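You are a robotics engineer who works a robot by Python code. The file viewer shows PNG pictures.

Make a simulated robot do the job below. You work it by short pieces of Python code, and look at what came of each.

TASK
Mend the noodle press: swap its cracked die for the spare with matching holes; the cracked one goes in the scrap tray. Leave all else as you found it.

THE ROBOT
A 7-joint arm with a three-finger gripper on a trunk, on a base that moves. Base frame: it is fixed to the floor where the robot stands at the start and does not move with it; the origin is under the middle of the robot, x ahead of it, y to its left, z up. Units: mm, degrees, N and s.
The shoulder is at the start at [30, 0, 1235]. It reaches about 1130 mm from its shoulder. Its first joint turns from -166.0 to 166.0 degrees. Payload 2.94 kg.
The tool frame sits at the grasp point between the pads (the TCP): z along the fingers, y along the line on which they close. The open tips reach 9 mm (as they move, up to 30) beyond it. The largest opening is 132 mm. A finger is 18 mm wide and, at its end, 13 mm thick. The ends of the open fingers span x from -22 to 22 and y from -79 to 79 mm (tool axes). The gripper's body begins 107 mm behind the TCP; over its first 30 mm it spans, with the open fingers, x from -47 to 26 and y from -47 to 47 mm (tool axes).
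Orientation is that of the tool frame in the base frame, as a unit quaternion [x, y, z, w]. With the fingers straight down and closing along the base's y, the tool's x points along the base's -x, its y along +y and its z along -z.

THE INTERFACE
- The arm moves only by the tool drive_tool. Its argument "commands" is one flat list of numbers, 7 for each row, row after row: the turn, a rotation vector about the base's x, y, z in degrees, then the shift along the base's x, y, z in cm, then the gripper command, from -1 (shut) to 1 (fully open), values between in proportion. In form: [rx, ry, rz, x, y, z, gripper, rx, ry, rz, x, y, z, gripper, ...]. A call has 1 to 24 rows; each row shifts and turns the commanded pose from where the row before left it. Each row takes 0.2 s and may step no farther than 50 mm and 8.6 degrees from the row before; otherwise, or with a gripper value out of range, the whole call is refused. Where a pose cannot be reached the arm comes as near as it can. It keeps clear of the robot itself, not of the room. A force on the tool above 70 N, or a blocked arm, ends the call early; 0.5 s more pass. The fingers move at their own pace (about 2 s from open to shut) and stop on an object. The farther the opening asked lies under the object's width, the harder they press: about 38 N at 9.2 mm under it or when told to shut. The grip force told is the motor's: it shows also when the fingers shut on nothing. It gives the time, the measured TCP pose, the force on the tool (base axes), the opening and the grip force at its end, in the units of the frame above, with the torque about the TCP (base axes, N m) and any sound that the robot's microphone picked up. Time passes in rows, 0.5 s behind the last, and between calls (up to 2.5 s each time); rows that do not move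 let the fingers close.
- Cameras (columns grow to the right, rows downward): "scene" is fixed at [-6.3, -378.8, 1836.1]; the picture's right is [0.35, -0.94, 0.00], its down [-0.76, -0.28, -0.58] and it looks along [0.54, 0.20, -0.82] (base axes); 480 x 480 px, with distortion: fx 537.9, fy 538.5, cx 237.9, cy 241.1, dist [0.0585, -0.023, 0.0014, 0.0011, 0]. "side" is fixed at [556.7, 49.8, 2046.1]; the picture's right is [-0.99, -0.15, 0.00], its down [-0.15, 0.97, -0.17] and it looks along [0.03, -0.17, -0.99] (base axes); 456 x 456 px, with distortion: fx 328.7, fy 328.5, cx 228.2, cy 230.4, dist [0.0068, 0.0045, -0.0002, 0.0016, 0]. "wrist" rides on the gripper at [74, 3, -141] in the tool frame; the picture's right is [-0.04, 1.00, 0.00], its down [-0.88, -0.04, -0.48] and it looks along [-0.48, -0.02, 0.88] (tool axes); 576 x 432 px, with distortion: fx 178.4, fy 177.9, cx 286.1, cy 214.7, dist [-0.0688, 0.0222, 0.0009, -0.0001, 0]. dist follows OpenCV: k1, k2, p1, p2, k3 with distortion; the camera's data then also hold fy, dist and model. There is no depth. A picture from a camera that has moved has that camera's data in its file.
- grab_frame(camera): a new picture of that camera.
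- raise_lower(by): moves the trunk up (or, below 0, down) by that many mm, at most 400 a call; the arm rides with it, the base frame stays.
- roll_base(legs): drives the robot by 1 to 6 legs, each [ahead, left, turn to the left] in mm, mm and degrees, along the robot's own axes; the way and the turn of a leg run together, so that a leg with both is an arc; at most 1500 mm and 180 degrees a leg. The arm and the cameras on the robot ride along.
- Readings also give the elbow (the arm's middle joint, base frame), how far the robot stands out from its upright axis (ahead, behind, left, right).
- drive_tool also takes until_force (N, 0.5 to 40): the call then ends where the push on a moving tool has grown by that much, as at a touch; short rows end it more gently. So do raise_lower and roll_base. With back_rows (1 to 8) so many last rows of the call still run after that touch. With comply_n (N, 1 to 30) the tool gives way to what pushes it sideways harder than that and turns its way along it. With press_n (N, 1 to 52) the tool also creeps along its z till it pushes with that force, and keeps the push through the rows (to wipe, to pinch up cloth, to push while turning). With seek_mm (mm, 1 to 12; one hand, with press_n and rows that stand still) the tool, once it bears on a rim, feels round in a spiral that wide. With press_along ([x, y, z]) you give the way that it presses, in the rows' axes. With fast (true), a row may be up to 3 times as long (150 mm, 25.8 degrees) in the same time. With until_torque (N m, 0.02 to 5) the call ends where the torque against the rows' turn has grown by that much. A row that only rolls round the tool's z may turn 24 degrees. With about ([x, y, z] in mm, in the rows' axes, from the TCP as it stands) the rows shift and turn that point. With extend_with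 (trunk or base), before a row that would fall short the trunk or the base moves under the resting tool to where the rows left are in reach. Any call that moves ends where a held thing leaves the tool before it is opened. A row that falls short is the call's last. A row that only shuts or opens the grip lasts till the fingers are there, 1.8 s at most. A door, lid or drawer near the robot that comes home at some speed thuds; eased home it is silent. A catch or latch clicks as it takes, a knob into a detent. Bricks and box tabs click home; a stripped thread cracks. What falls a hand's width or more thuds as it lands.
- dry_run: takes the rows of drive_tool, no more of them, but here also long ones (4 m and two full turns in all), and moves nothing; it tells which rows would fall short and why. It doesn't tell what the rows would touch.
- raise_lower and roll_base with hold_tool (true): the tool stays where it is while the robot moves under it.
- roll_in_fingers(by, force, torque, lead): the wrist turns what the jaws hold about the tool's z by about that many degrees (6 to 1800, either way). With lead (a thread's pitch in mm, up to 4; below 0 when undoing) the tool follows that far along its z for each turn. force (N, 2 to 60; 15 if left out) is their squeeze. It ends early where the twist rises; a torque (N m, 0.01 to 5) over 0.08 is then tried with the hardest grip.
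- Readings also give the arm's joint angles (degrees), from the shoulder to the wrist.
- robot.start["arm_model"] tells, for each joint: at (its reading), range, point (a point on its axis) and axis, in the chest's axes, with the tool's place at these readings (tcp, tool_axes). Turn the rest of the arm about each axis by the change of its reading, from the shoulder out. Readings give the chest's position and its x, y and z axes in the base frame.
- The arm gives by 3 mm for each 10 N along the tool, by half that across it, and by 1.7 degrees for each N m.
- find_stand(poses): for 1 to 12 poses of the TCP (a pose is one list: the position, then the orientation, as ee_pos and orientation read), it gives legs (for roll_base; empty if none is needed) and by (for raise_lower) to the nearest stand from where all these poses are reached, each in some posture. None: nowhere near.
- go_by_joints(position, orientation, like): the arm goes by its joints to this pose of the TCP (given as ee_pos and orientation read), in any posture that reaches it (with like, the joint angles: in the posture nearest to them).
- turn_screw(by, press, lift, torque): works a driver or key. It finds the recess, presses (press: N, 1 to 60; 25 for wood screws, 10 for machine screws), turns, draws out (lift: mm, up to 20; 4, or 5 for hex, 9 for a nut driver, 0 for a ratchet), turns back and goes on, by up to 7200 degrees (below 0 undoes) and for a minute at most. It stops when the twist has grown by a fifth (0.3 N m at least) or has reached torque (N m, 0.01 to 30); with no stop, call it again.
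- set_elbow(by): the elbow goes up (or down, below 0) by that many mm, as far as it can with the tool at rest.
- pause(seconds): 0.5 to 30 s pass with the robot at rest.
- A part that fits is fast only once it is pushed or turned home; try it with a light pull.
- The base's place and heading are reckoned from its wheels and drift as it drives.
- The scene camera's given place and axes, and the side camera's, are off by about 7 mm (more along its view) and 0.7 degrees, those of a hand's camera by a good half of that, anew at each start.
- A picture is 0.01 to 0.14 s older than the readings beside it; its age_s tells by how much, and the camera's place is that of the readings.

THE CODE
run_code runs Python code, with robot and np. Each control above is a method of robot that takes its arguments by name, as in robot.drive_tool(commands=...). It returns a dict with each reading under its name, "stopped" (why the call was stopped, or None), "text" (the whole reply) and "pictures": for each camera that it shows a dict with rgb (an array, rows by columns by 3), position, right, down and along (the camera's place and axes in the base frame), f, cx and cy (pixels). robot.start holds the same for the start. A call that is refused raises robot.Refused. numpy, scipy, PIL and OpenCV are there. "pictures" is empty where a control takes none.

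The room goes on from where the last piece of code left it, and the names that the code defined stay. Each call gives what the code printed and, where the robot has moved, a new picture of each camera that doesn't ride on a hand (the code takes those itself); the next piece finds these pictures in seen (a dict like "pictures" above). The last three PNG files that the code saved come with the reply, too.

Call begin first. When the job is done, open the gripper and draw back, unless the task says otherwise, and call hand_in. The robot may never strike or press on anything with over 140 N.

Request:
begin()

```text
The code runs in /workdir/runs/start0.
clock: 0.0
ee_pos: [102.2, -504.5, 1020.5]
orientation: [0.0, 1.0, 0.001, -0.001]
contact_force: [-0.3, -0.4, -0.2]
ft_torque: [0.0, 0.01, 0.03]
opening: 132.0
grasp_force: 0.1
joint angles: [82.0, 13.0, 27.0, 103.2, 0.0, 36.7, -82.0]
elbow: [61.3, -225.3, 1596.3]
trunk travel left (down, up): [-299.0, 241.0]
robot x, y, heading: [-0.3, 0.6, 0.0]
stands out: [270.0, 270.0, 270.0, 593.0]
chest position: [0.3, -3.5, 1234.4]
chest axes: [[1.0, 0.0, -0.001], [0.0, 1.0, 0.0029], [0.001, -0.0029, 1.0]]
at 0 s; pictures: scene, side
```

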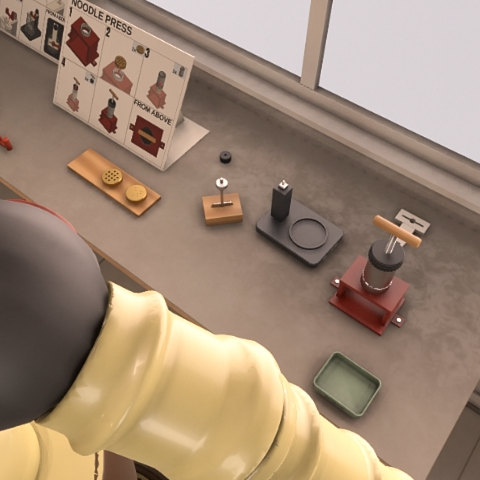

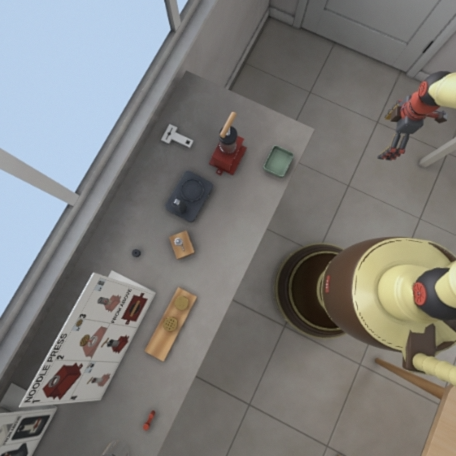

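```python
from PIL import Image
import cv2, json
print(robot.start.keys())
for k,v in robot.start.items():
    if k not in('pictures','text'): print(k,v)
P=robot.start['pictures']
for k,v in P.items():
    print(k,{a:b for a,b in v.items() if a!='rgb'})
def save(img,name,scale=1,crop=None):
    a=img['rgb'] if isinstance(img,dict) else img
    if crop: a=a[crop[1]:crop[3],crop[0]:crop[2]]
    a=cv2.resize(np.ascontiguousarray(a),None,fx=scale,fy=scale,interpolation=cv2.INTER_CUBIC)
    Image.fromarray(a).save(name)
save(P['scene'],'a.png',5,(0,0,220,220))
save(P['scene'],'b.png',4,(190,130,450,430))
save(P['side'],'c.png',3,(0,80,330,456))
```

```text
dict_keys(['stopped', 'text', 'clock', 'ee_pos', 'orientation', 'contact_force', 'ft_torque', 'opening', 'grasp_force', 'joint angles', 'elbow', 'trunk travel left (down, up)', 'robot x, y, heading', 'stands out', 'chest position', 'chest axes', 'pictures', 'arm_model'])
stopped None
clock 0.0
ee_pos [102.2, -504.5, 1020.5]
orientation [0.0, 1.0, 0.001, -0.001]
contact_force [-0.3, -0.4, -0.2]
ft_torque [0.0, 0.01, 0.03]
opening 132.0
grasp_force 0.1
joint angles [82.0, 13.0, 27.0, 103.2, 0.0, 36.7, -82.0]
elbow [61.3, -225.3, 1596.3]
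trunk travel left (down, up) [-299.0, 241.0]
robot x, y, heading [-0.3, 0.6, 0.0]
stands out [270.0, 270.0, 270.0, 593.0]
chest position [0.3, -3.5, 1234.4]
chest axes [[1.0, 0.0, -0.001], [0.0, 1.0, 0.0029], [0.001, -0.0029, 1.0]]
arm_model {'at': [82.0, 12.96, 27.03, 103.24, -0.03, 36.66, -81.98], 'range': [[-164.0, 164.0], [-84.0, 118.0], [-26.0, 95.0], [2.0, 147.0], [-164.0, 164.0], [-115.0, 115.0], [-172.0, 172.0]], 'point': [[28.9, 3.1, -176.9], [28.7, 3.6, 1.1], [35.5, -45.4, 219.1], [59.7, -218.9, 364.3], [75.5, -330.4, 283.7], [99.1, -497.4, 59.3], [99.2, -497.7, -10.7]], 'axis': [[0.001, -0.0029, -1.0], [0.9903, 0.1392, 0.0006], [0.9903, 0.1392, 0.0006], [0.9903, 0.1392, 0.0006], [0.0842, -0.595, -0.7993], [0.9902, 0.1395, 0.0004], [0.0011, -0.0048, -1.0]], 'slides': [False, False, False, False, False, False, False], 'tcp': [99.4, -498.7, -208.7], 'tool_axes': [[-1.0, -0.0001, -0.0011], [-0.0001, 1.0, -0.0048], [0.0011, -0.0048, -1.0]]}
scene {'position': array([  -6.3, -378.8, 1836.1]), 'right': array([ 0.3477, -0.9376,  0.    ]), 'down': array([-0.7646, -0.2835, -0.5788]), 'along': array([ 0.5426,  0.2012, -0.8155]), 'f': 537.9, 'cx': 237.9, 'cy': 241.1, 'fy': 538.5, 'dist': array([ 0.0585, -0.023 ,  0.0014,  0.0011,  0.    ]), 'model': 'radial', 'age_s': 0.112}
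wrist {'position': array([  28.7, -499.7, 1162.2]), 'right': array([ 0.0433,  0.9991, -0.0021]), 'down': array([ 0.8794, -0.037 ,  0.4746]), 'along': array([ 0.4741, -0.0224, -0.8801]), 'f': 178.4, 'cx': 286.1, 'cy': 214.7, 'fy': 177.9, 'dist': array([-0.0688,  0.0222,  0.0009, -0.0001,  0.    ]), 'model': 'radial', 'age_s': 0.036}
side {'position': array([ 556.7,   49.8, 2046.1]), 'right': array([-0.9885, -0.1514,  0.    ]), 'down': array([-0.1492,  0.974 , -0.1707]), 'along': array([ 0.0258, -0.1687, -0.9853]), 'f': 328.7, 'cx': 228.2, 'cy': 230.4, 'fy': 328.5, 'dist': array([ 0.0068,  0.0045, -0.0002,  0.0016,  0.    ]), 'model': 'radial', 'age_s': 0.066}
at 0 s; pictures: a.png, b.png, c.png
```

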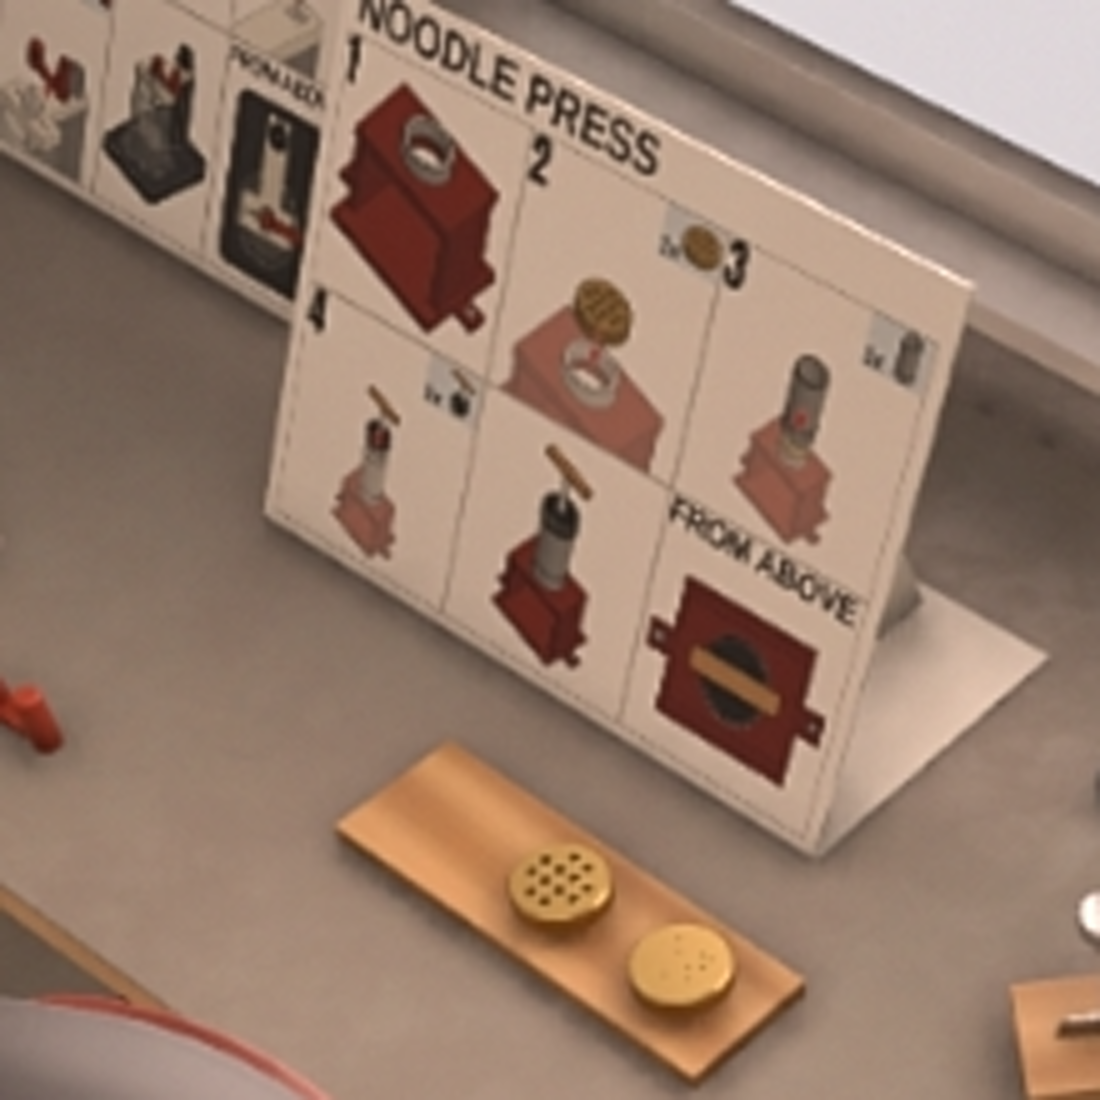

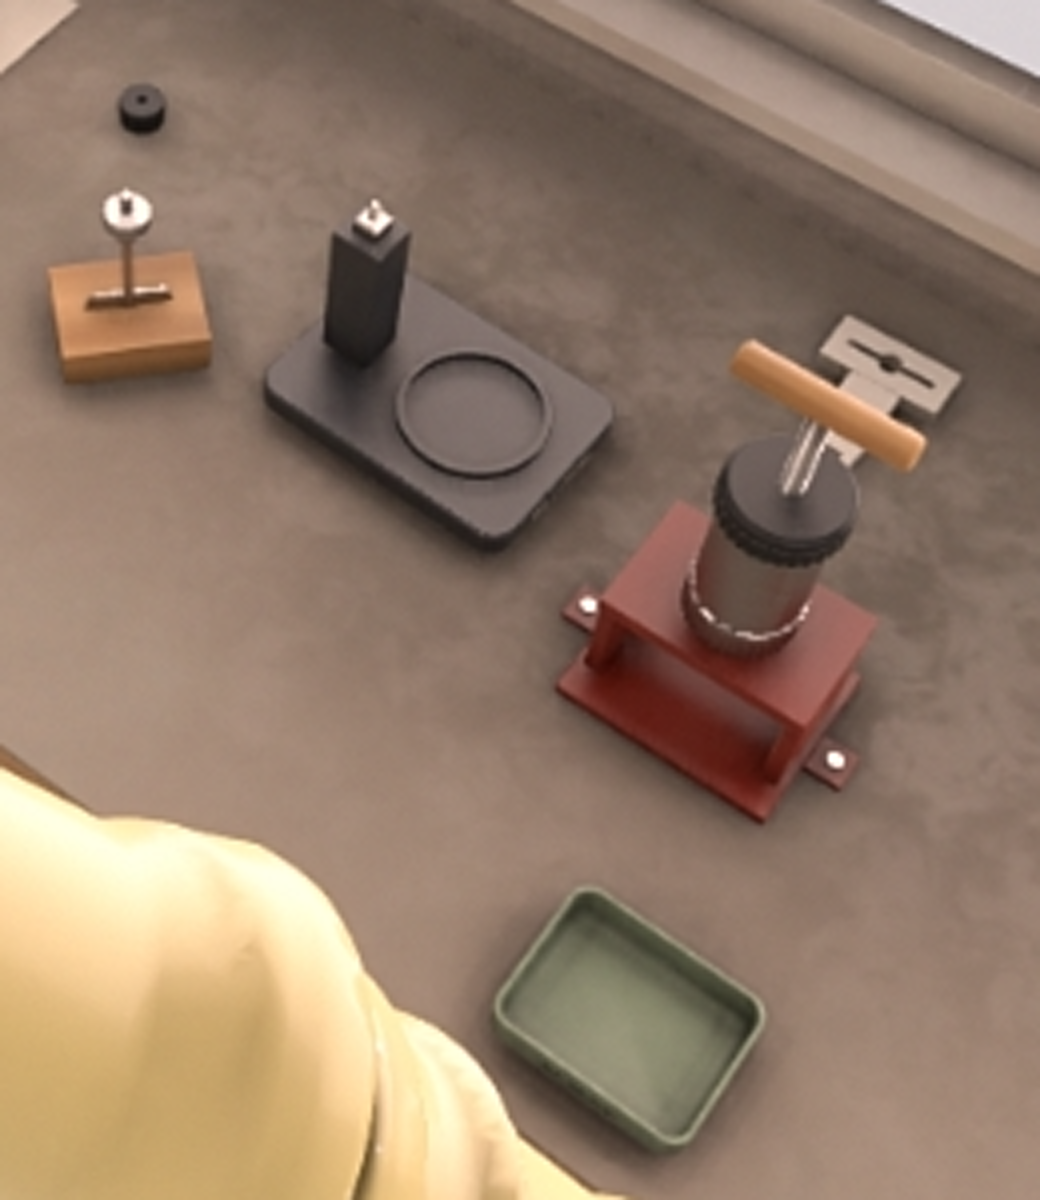

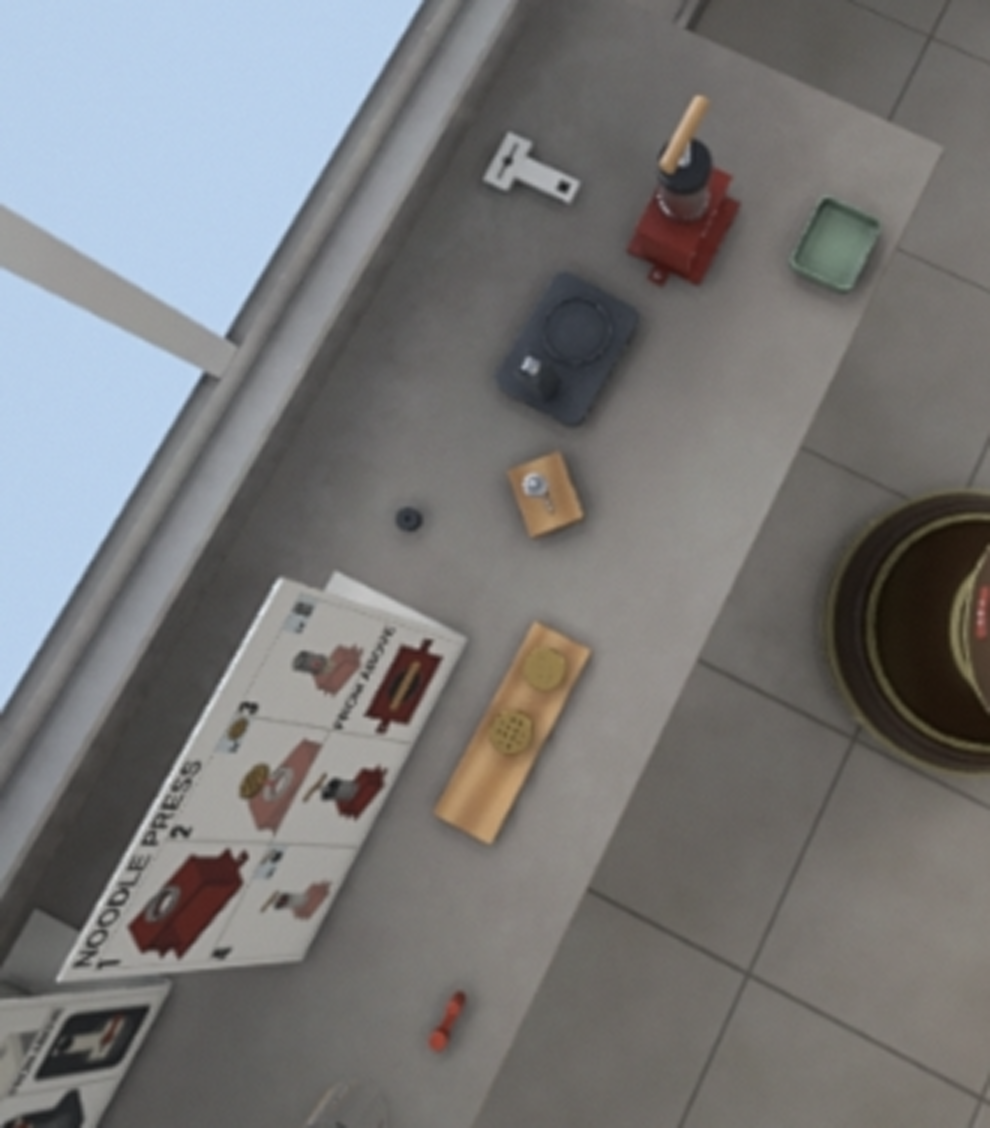

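```python
from scipy.spatial.transform import Rotation as R
def K(c): return np.array([[c['f'],0,c['cx']],[0,c.get('fy',c['f']),c['cy']],[0,0,1.]])
def Rc(c):
    M=np.array([c['right'],c['down'],c['along']],float)
    u,s,vt=np.linalg.svd(M); return u@vt
def ray(c,px):
    n=cv2.undistortPointsIter(np.array([[px]],float),K(c),np.array(c['dist'],float),None,None,(3,100,1e-9))[0,0]
    d=Rc(c).T@np.array([n[0],n[1],1]); return np.array(c['position'],float),d/np.linalg.norm(d)
def proj(c,X):
    X=np.atleast_2d(np.array(X,float)); Xc=(X-c['position'])@Rc(c).T
    p,_=cv2.projectPoints(Xc,np.zeros(3),np.zeros(3),K(c),np.array(c['dist'],float)); return p[:,0]
def onz(c,px,z):
    o,d=ray(c,px); return o+d*(z-o[2])/d[2]
def tri(*obs):
    A=np.zeros((3,3));b=np.zeros(3);rs=[]
    for c,px in obs:
        o,d=ray(c,px);M=np.eye(3)-np.outer(d,d);A+=M;b+=M@o;rs.append((o,M))
    X=np.linalg.solve(A,b); return X,[round(float(np.linalg.norm(M@(X-o))),1) for o,M in rs]
np.set_printoptions(precision=2,suppress=True,linewidth=150)
sc=P['scene'];sd=P['side']
A=lambda x,y:((x+.5)/5-.5,(y+.5)/5-.5)
B=lambda x,y:(190+(x+.5)/4-.5,130+(y+.5)/4-.5)
C=lambda x,y:((x+.5)/3-.5,80+(y+.5)/3-.5)
pts={'die big':(A(560,880),C(511,732)),'die small':(A(682,962),C(545,668)),
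'board1':(A(337,826),C(490,842)),'board2':(A(447,743),C(437,815)),'board3':(A(803,984),C(537,622)),'board4':(A(694,1075),C(590,651)),
'knob':(B(142,100),C(408,519)),'handleL':(B(742,358),C(667,166)),'handleR':(B(915,455),C(703,100)),
'tabL':(B(587,605),C(657,275)),'tray':(B(630,1015),C(836,244)),'post':(B(374,210),C(529,366)),'key':(B(890,364),C(508,160)),
'cardTR':(A(972,287),C(280,579)),'cardBR':(A(818,855),C(467,638)),'cardBL':(A(266,513),C(303,958)),'cap':(B(788,490),C(685,162)),
'topFL':(B(600,603),C(700,272))}
for k,(a,b) in pts.items(): print(k,*tri((sc,a),(sd,b)))
save(P['wrist'],'a.png',2)
```

```text
die big [733.02 214.11 851.07] [11.2, 11.2]
die small [706.89 135.56 850.36] [10.7, 10.7]
board1 [735.9  341.92 838.55] [12.3, 12.3]
board2 [803.64 319.76 840.76] [10.2, 10.2]
board3 [728.63  84.54 831.29] [10.7, 10.7]
board4 [659.16 108.7  831.57] [10.7, 10.7]
knob [906.57 -14.98 840.17] [9.6, 9.6]
handleL [ 644.05 -410.57 1067.06] [9.0, 9.0]
handleR [ 618.17 -491.75 1065.64] [8.7, 8.7]
tabL [ 655.17 -376.85  816.84] [11.5, 11.5]
tray [ 431.55 -451.99  824.7 ] [10.3, 10.3]
post [ 773.76 -203.4   948.16] [7.9, 7.9]
key [ 875.12 -502.07  823.48] [10.9, 10.9]
cardTR [ 949.1    74.17 1077.99] [7.7, 7.7]
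cardBR [810.26 115.7  828.17] [9.9, 9.9]
cardBL [922.41 495.07 843.39] [11.8, 11.8]
cap [ 630.59 -449.73 1000.28] [9.7, 9.7]
topFL [ 603.95 -374.06  888.53] [0.6, 0.6]
at 0 s; pictures: a.png
```

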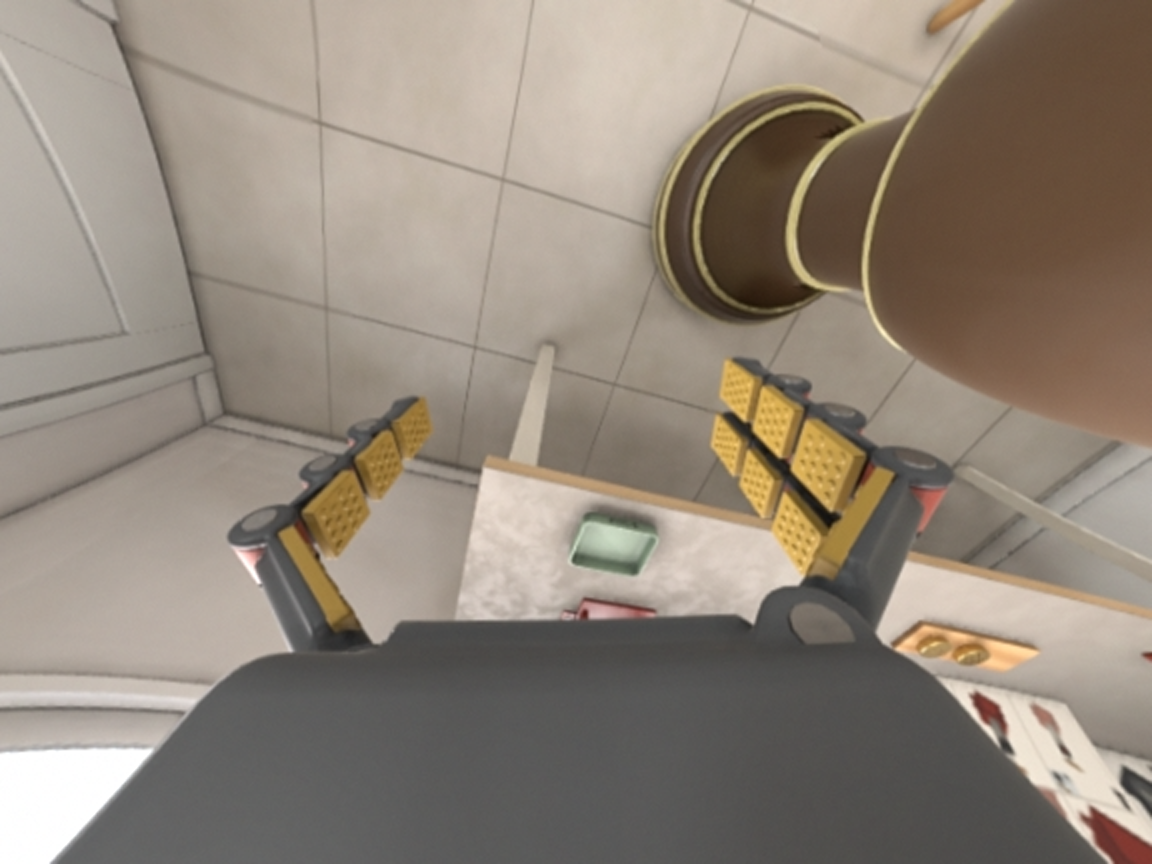

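```python
R0=R.from_matrix(np.diag([-1.,1,-1]))
def ori(yaw=0,pitch=0):
    # yaw: heading of tool -x ; pitch: fingers lean forward
    return R.from_euler('z',yaw,degrees=True)*R.from_euler('y',-pitch,degrees=True)*R0
S={'last':robot.start,'g':1.0}
def pos(): return np.array(S['last']['ee_pos'],float)
def rot(): return R.from_quat(S['last']['orientation'])
def brief(r):
    M=R.from_quat(r['orientation']).as_matrix()
    print('t',r['clock'],'pos',r['ee_pos'],'yaw %.1f'%np.degrees(np.arctan2(-M[0,1],M[1,1])),'z',np.round(M[:,2],3),'F',r['contact_force'],'T',r['ft_torque'],'open',r['opening'],'gf',r['grasp_force'],'stop',r['stopped'], 'J',r['joint angles'], {k:r[k] for k in r if 'sound' in k or 'heard' in k})
def G(w): return float(np.clip(w/66.-1,-1,1))
def rows_to(p,Rt,g,step=40,astep=7,p0=None,r0=None):
    p0=pos() if p0 is None else p0; r0=rot() if r0 is None else r0
    dp=np.array(p,float)-p0; rv=(Rt*r0.inv()).as_rotvec(degrees=True)
    n=max(1,int(np.ceil(np.linalg.norm(dp)/step)),int(np.ceil(np.linalg.norm(rv)/astep)))
    return [list(rv/n)+list(dp/n/10)+[g] for i in range(n)]
def drive(rows,quiet=False,**kw):
    for i in range(0,len(rows),24):
        r=robot.drive_tool(commands=[float(x) for row in rows[i:i+24] for x in row],**kw)
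        S['last']=r; S['g']=rows[min(i+23,len(rows)-1)][6]
        if r['stopped']: break
    if not quiet or r['stopped']: brief(r)
    return r
def move(p=None,Rt=None,g=None,step=40,astep=7,**kw):
    p=pos() if p is None else p; Rt=rot() if Rt is None else Rt; g=S['g'] if g is None else g
    return drive(rows_to(p,Rt,g,step,astep),**kw)
def dry(p,Rt):
    r=robot.dry_run(commands=[float(x) for row in rows_to(p,Rt,S['g'],200,30) for x in row]); print(r['text'])
def grab(c='wrist'):
    r=robot.grab_frame(camera=c); im=r['pictures'][c]; im['ee']=pos(); im['q']=rot(); return im
r=move([102,-504,1230],ori(0))
print(r['text'])
dry([480,-400,1200],ori(-18))
```

```text
t 2.4 pos [101.5, -502.4, 1235.2] yaw -0.0 z [-0.  0. -1.] F [-0.2, 0.7, -0.1] T [-0.04, 0.01, -0.03] open 132.0 gf 0.1 stop None J [82.0, 2.4, 15.8, 99.3, -0.1, 62.5, -81.9] {}
clock: 2.4
ee_pos: [101.5, -502.4, 1235.2]
orientation: [0.0, 1.0, 0.001, -0.001]
contact_force: [-0.2, 0.7, -0.1]
ft_torque: [-0.04, 0.01, -0.03]
opening: 132.0
grasp_force: 0.1
joint angles: [82.0, 2.4, 15.8, 99.3, -0.1, 62.5, -81.9]
elbow: [45.2, -119.6, 1656.8]
joints allow a turn about the tool's z of: [250.0, -90.0]
trunk travel left (down, up): [-299.0, 241.0]
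robot x, y, heading: [-0.3, 0.6, 0.0]
stands out: [270.0, 270.0, 270.0, 590.0]
chest position: [0.4, -1.9, 1233.4]
chest axes: [[1.0, 0.0, -0.0009], [0.0, 1.0, 0.0022], [0.0009, -0.0022, 1.0]]
every row is in reach
at 2 s; pictures: scene, side
```

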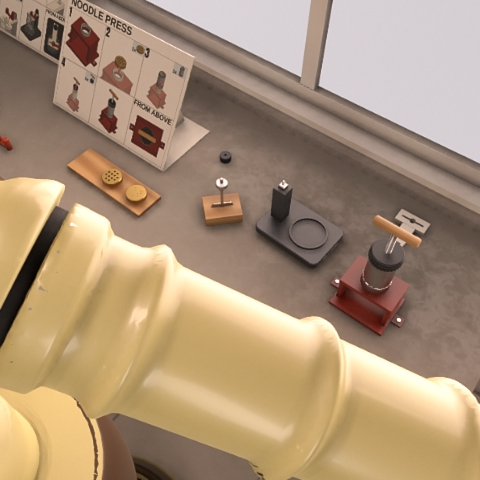

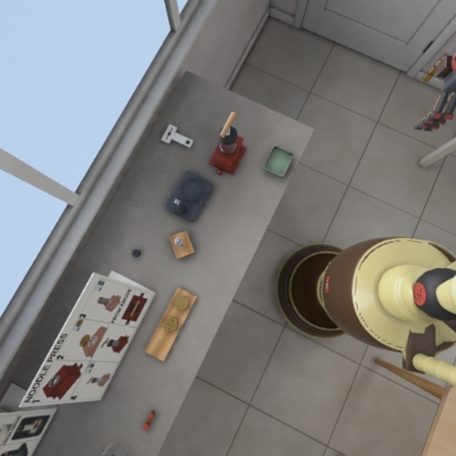

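```python
r=move([480,-400,1200],ori(-18))
w1=grab(); save(w1,'a.png',2)
r=move([500,-405,1030],ori(-18,15))
w2=grab(); save(w2,'b.png',2)
```

```text
t 5.6 pos [481.4, -402.1, 1196.3] yaw -17.9 z [-0.  0. -1.] F [-0.4, 0.6, -0.9] T [0.01, 0.0, 0.0] open 132.0 gf 0.1 stop None J [41.9, 15.6, 15.7, 86.0, 0.1, 62.4, -24.0] {}
t 7.2 pos [499.3, -402.0, 1028.6] yaw -18.1 z [ 0.25 -0.09 -0.96] F [0.8, -0.2, 0.4] T [-0.06, 0.0, -0.01] open 132.0 gf 0.1 stop None J [43.4, 16.4, 28.5, 94.8, 14.0, 26.9, -37.0] {}
at 7 s; pictures: scene, side, a.png, b.png
```

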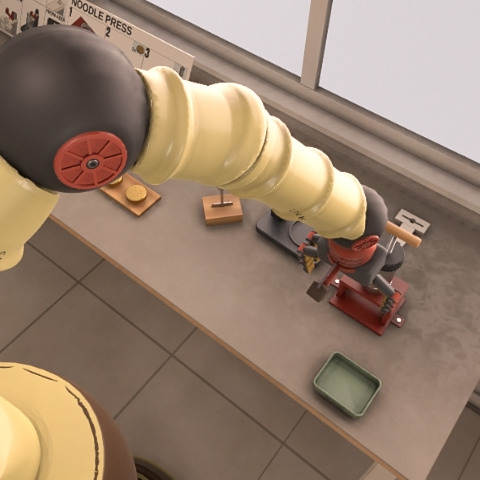

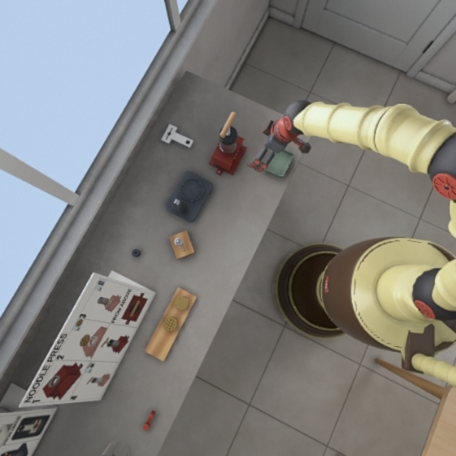

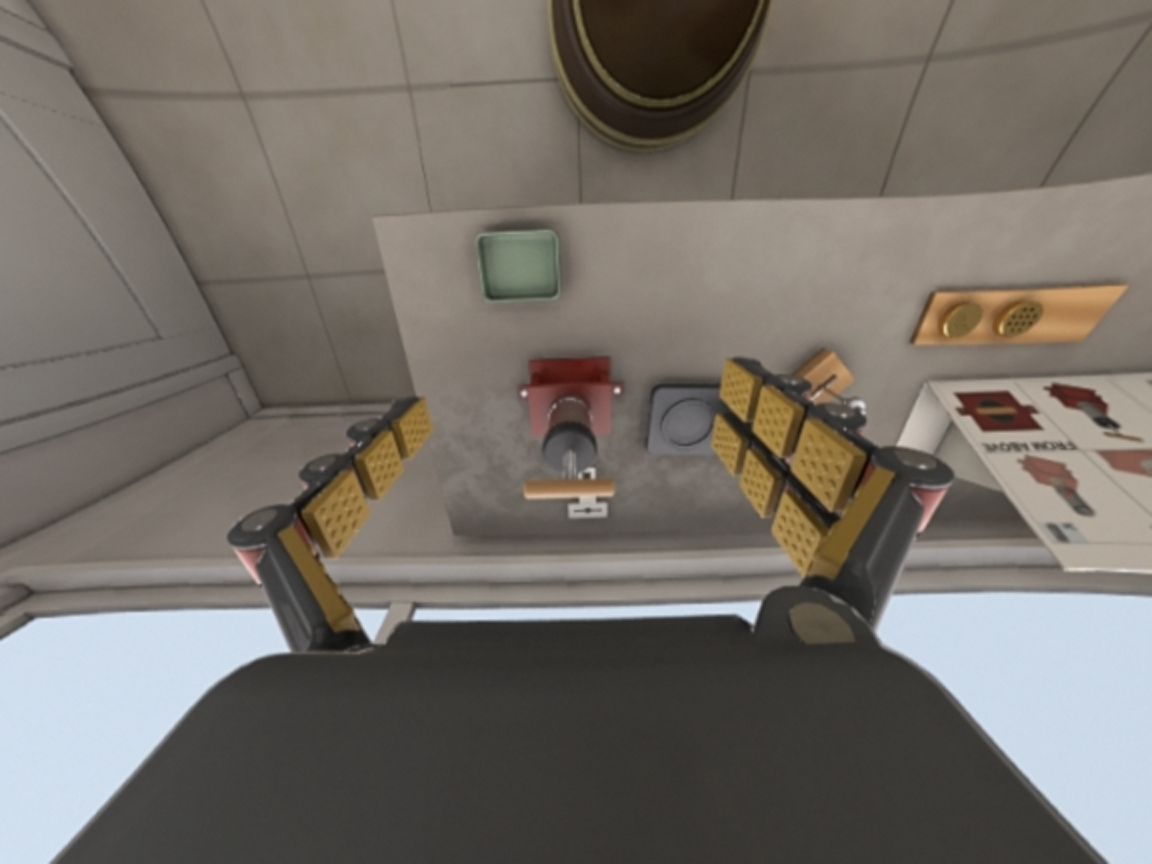

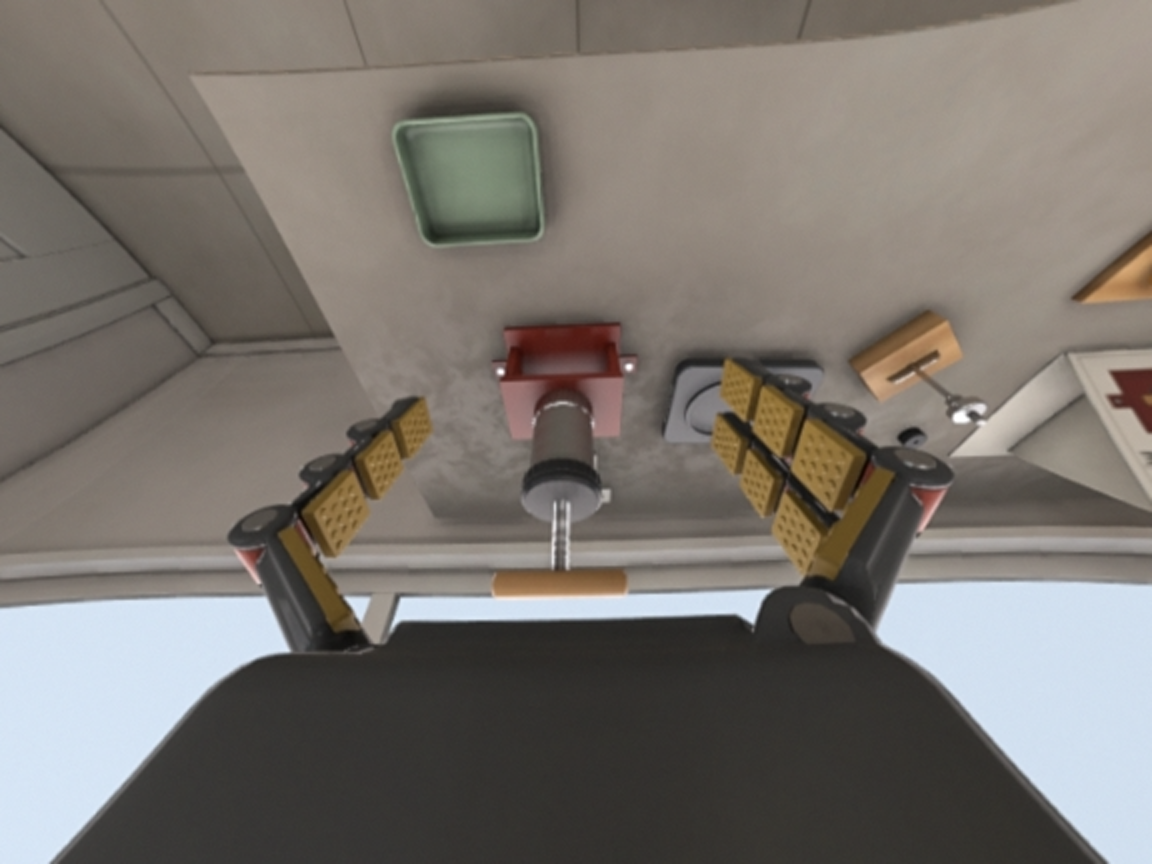

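```python
save(w2,'a.png',6,(220,140,350,310))
r=move([520,-300,1120],ori(-18,15))
r=move([620,100,1120],ori(-18,30))
r=move([775,320,1030],ori(-18,38))
w3=grab(); 
def saver(img,name,scale=2,crop=None):
    a=img['rgb']
    if crop: a=a[crop[1]:crop[3],crop[0]:crop[2]]
    save(a[::-1,::-1],name,scale)
saver(w3,'b.png',2.5)
```

```text
t 9.1 pos [518.1, -301.7, 1119.8] yaw -17.8 z [ 0.25 -0.08 -0.97] F [-0.6, 0.0, 0.0] T [0.0, -0.01, 0.02] open 132.0 gf 0.2 stop None J [33.7, 5.2, 25.1, 102.1, 7.5, 33.0, -21.7] {}
t 12.4 pos [622.3, 102.2, 1120.9] yaw -18.1 z [ 0.48 -0.15 -0.86] F [0.7, -0.2, 0.0] T [-0.01, 0.01, 0.02] open 132.0 gf 0.1 stop None J [-16.9, -2.4, 38.6, 98.5, -41.6, 25.2, 70.0] {}
t 14.6 pos [774.6, 317.5, 1029.9] yaw -18.0 z [ 0.58 -0.19 -0.79] F [-0.4, 0.4, -1.0] T [0.03, -0.02, 0.02] open 132.0 gf 0.1 stop None J [-32.0, 31.1, 37.4, 60.2, -52.0, 36.7, 88.9] {}
at 15 s; pictures: scene, side, a.png, b.png
```

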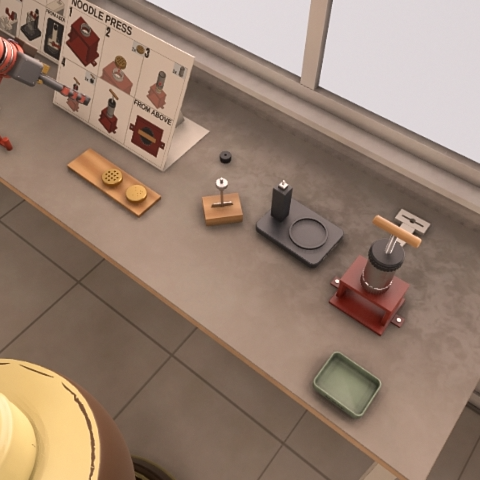

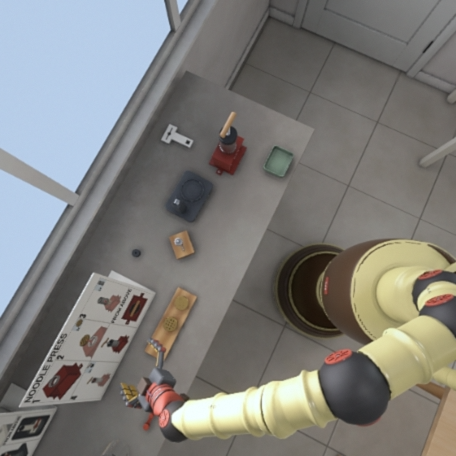

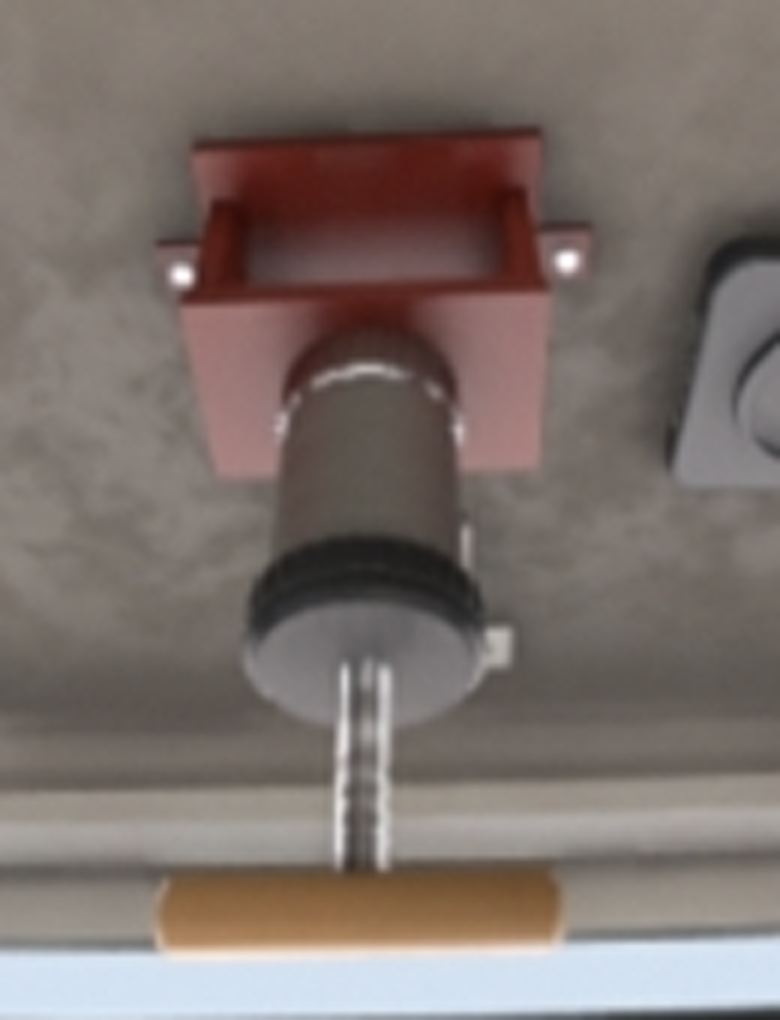

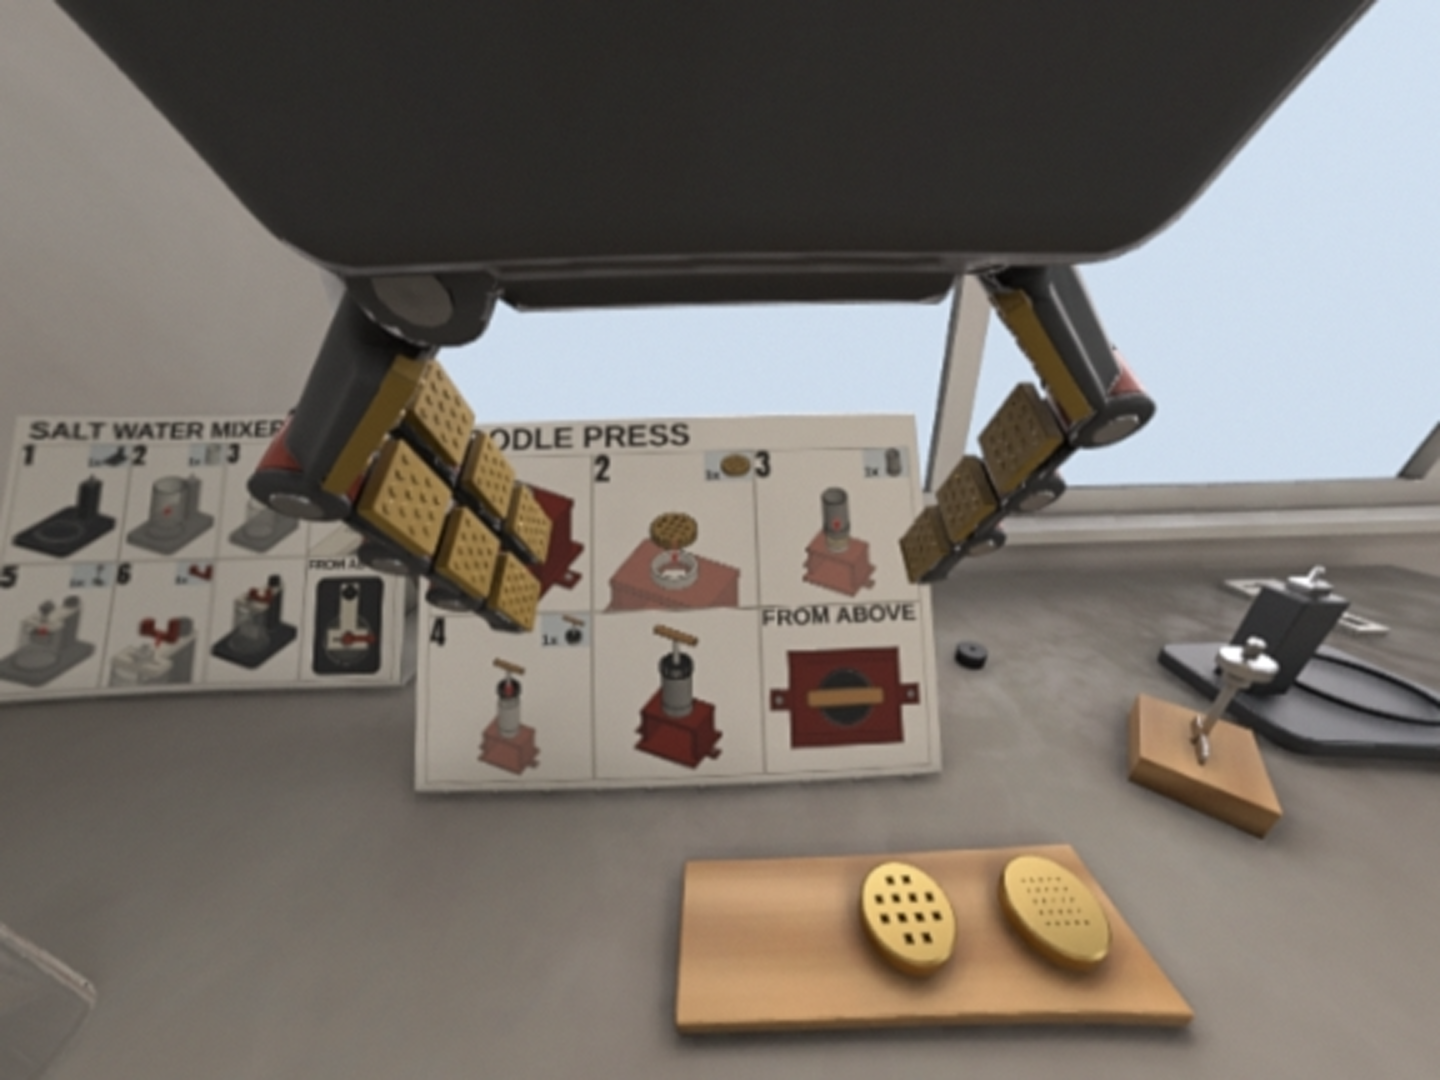

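```python
ca,sa=np.cos(np.radians(-18)),np.sin(np.radians(-18))
U=np.array([ca,sa,0]);V=np.array([-sa,ca,0]);Z=np.array([0,0,1.])
def W(u,v,z): return u*U+v*V+z*Z
def uv(p): p=np.array(p,float); return np.array([p@U,p@V,p[2]])
r=move(W(770,560,1000),ori(-18,42))
w4=grab(); saver(w4,'a.png',4,(130,60,440,300))
r=move(W(770,690,1010),ori(-18,42))
w5=grab(); saver(w5,'b.png',5,(180,60,400,300))
r=move(W(775,430,1000),ori(-18,42))
w6=grab(); saver(w6,'c.png',5,(180,60,400,300))
```

```text
t 16.6 pos [904.4, 292.7, 999.4] yaw -17.9 z [ 0.64 -0.2  -0.74] F [-0.2, 0.0, 0.5] T [-0.01, -0.01, -0.01] open 132.0 gf 0.2 stop None J [-26.3, 50.7, 27.7, 42.8, -50.9, 36.8, 80.4] {}
t 18.6 pos [945.1, 398.4, 1010.0] yaw -18.4 z [ 0.63 -0.21 -0.75] F [-0.2, 0.4, 0.5] T [0.0, -0.03, 0.01] open 132.0 gf 0.1 stop None J [-31.4, 86.0, -6.5, 22.2, -38.5, 54.9, 65.9] {}
t 20.7 pos [866.0, 172.4, 999.8] yaw -17.5 z [ 0.65 -0.2  -0.74] F [0.8, 0.4, -0.9] T [0.0, -0.02, 0.01] open 132.0 gf 0.1 stop None J [-18.8, 42.0, 26.1, 67.0, -72.0, 24.6, 99.2] {}
at 21 s; pictures: scene, side, a.png, b.png, c.png
```

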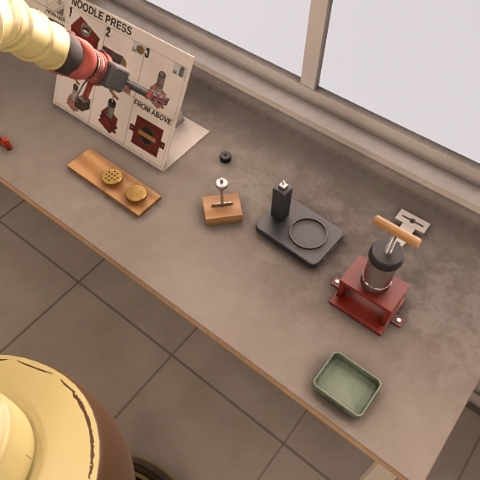

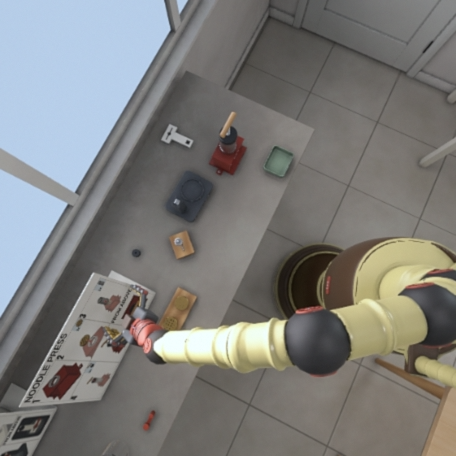

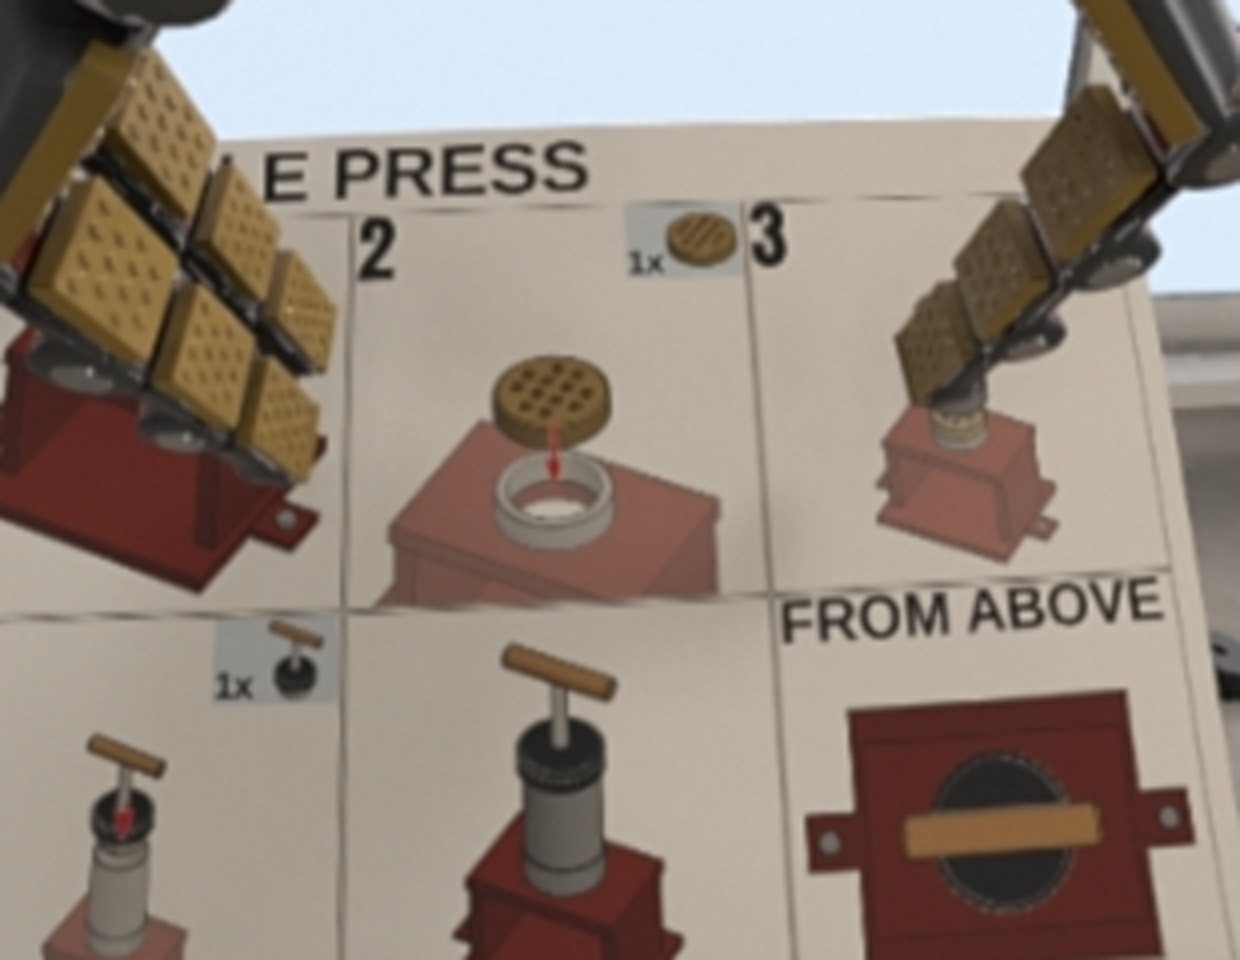

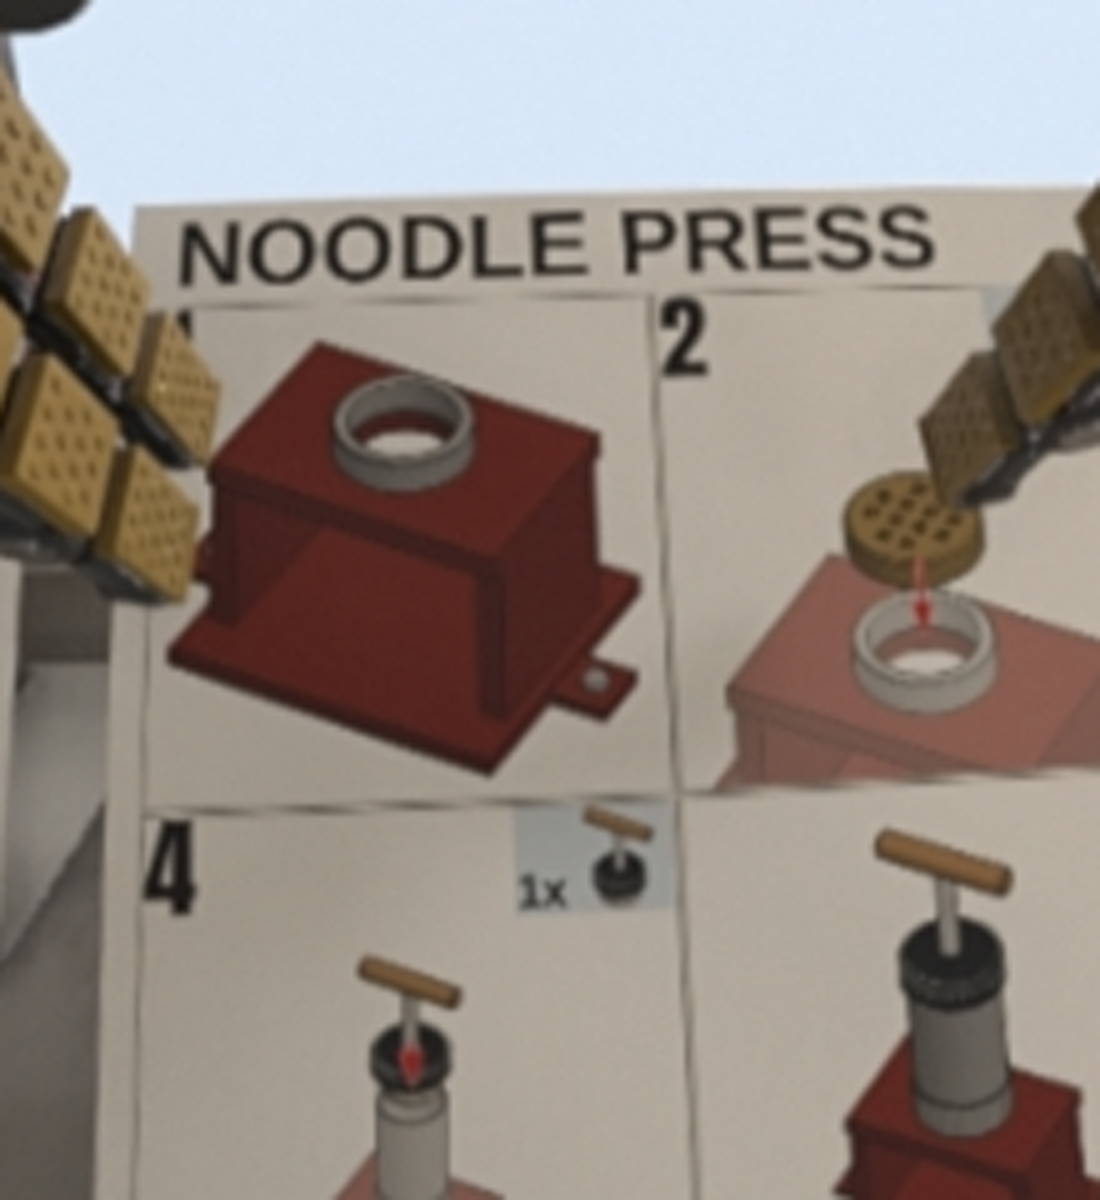

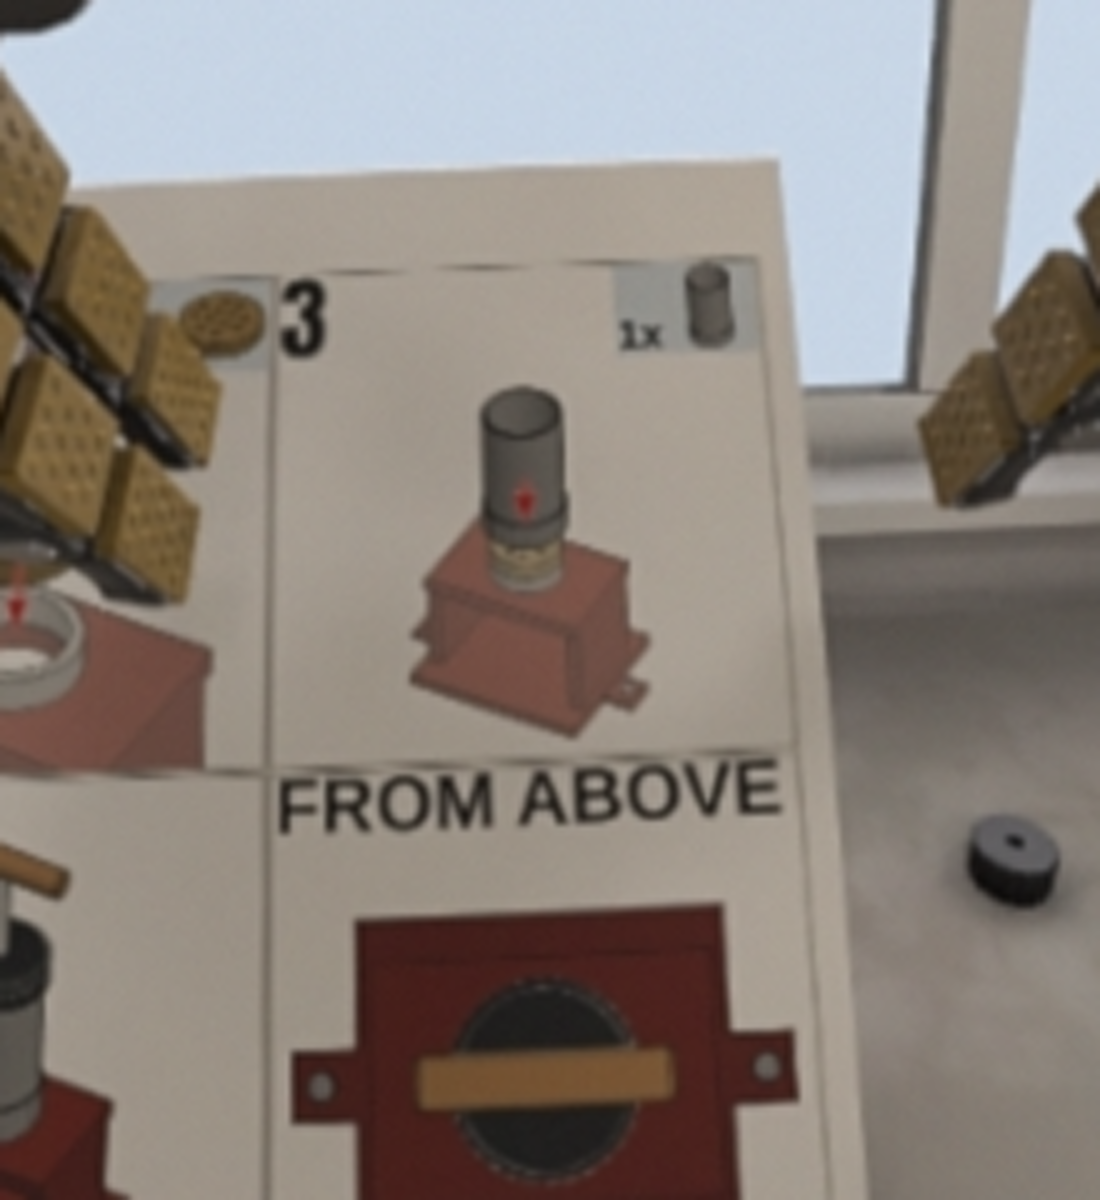

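```python
r=move(W(640,390,1000),ori(-18,10))
r=move(W(640,390,900),ori(-18,0))
w7=grab(); saver(w7,'a.png',4,(140,80,440,300))
r=move(W(570,390,880),ori(-18,45))
w8=grab(); saver(w8,'b.png',4,(140,80,440,300))
```

```text
t 22.2 pos [725.5, 172.6, 999.3] yaw -18.0 z [ 0.17 -0.06 -0.98] F [-0.6, 0.7, -0.1] T [-0.04, -0.03, -0.03] open 132.0 gf 0.1 stop None J [-16.0, 39.5, 13.5, 81.4, -9.5, 37.2, 41.2] {}
t 23.5 pos [730.8, 168.6, 898.5] yaw -18.1 z [-0.01 -0.   -1.  ] F [0.1, -0.4, -0.1] T [-0.01, -0.05, -0.01] open 132.0 gf 0.0 stop None J [-13.4, 52.3, 12.6, 70.9, 0.2, 44.2, 31.4] {}
t 26.0 pos [662.3, 195.9, 885.1] yaw -18.1 z [ 0.67 -0.22 -0.71] F [1.4, -0.8, 0.5] T [-0.02, -0.03, 0.02] open 132.0 gf 0.1 stop None J [-29.3, 13.0, 69.9, 68.2, -98.8, 31.6, 137.9] {}
at 26 s; pictures: scene, side, a.png, b.png
```

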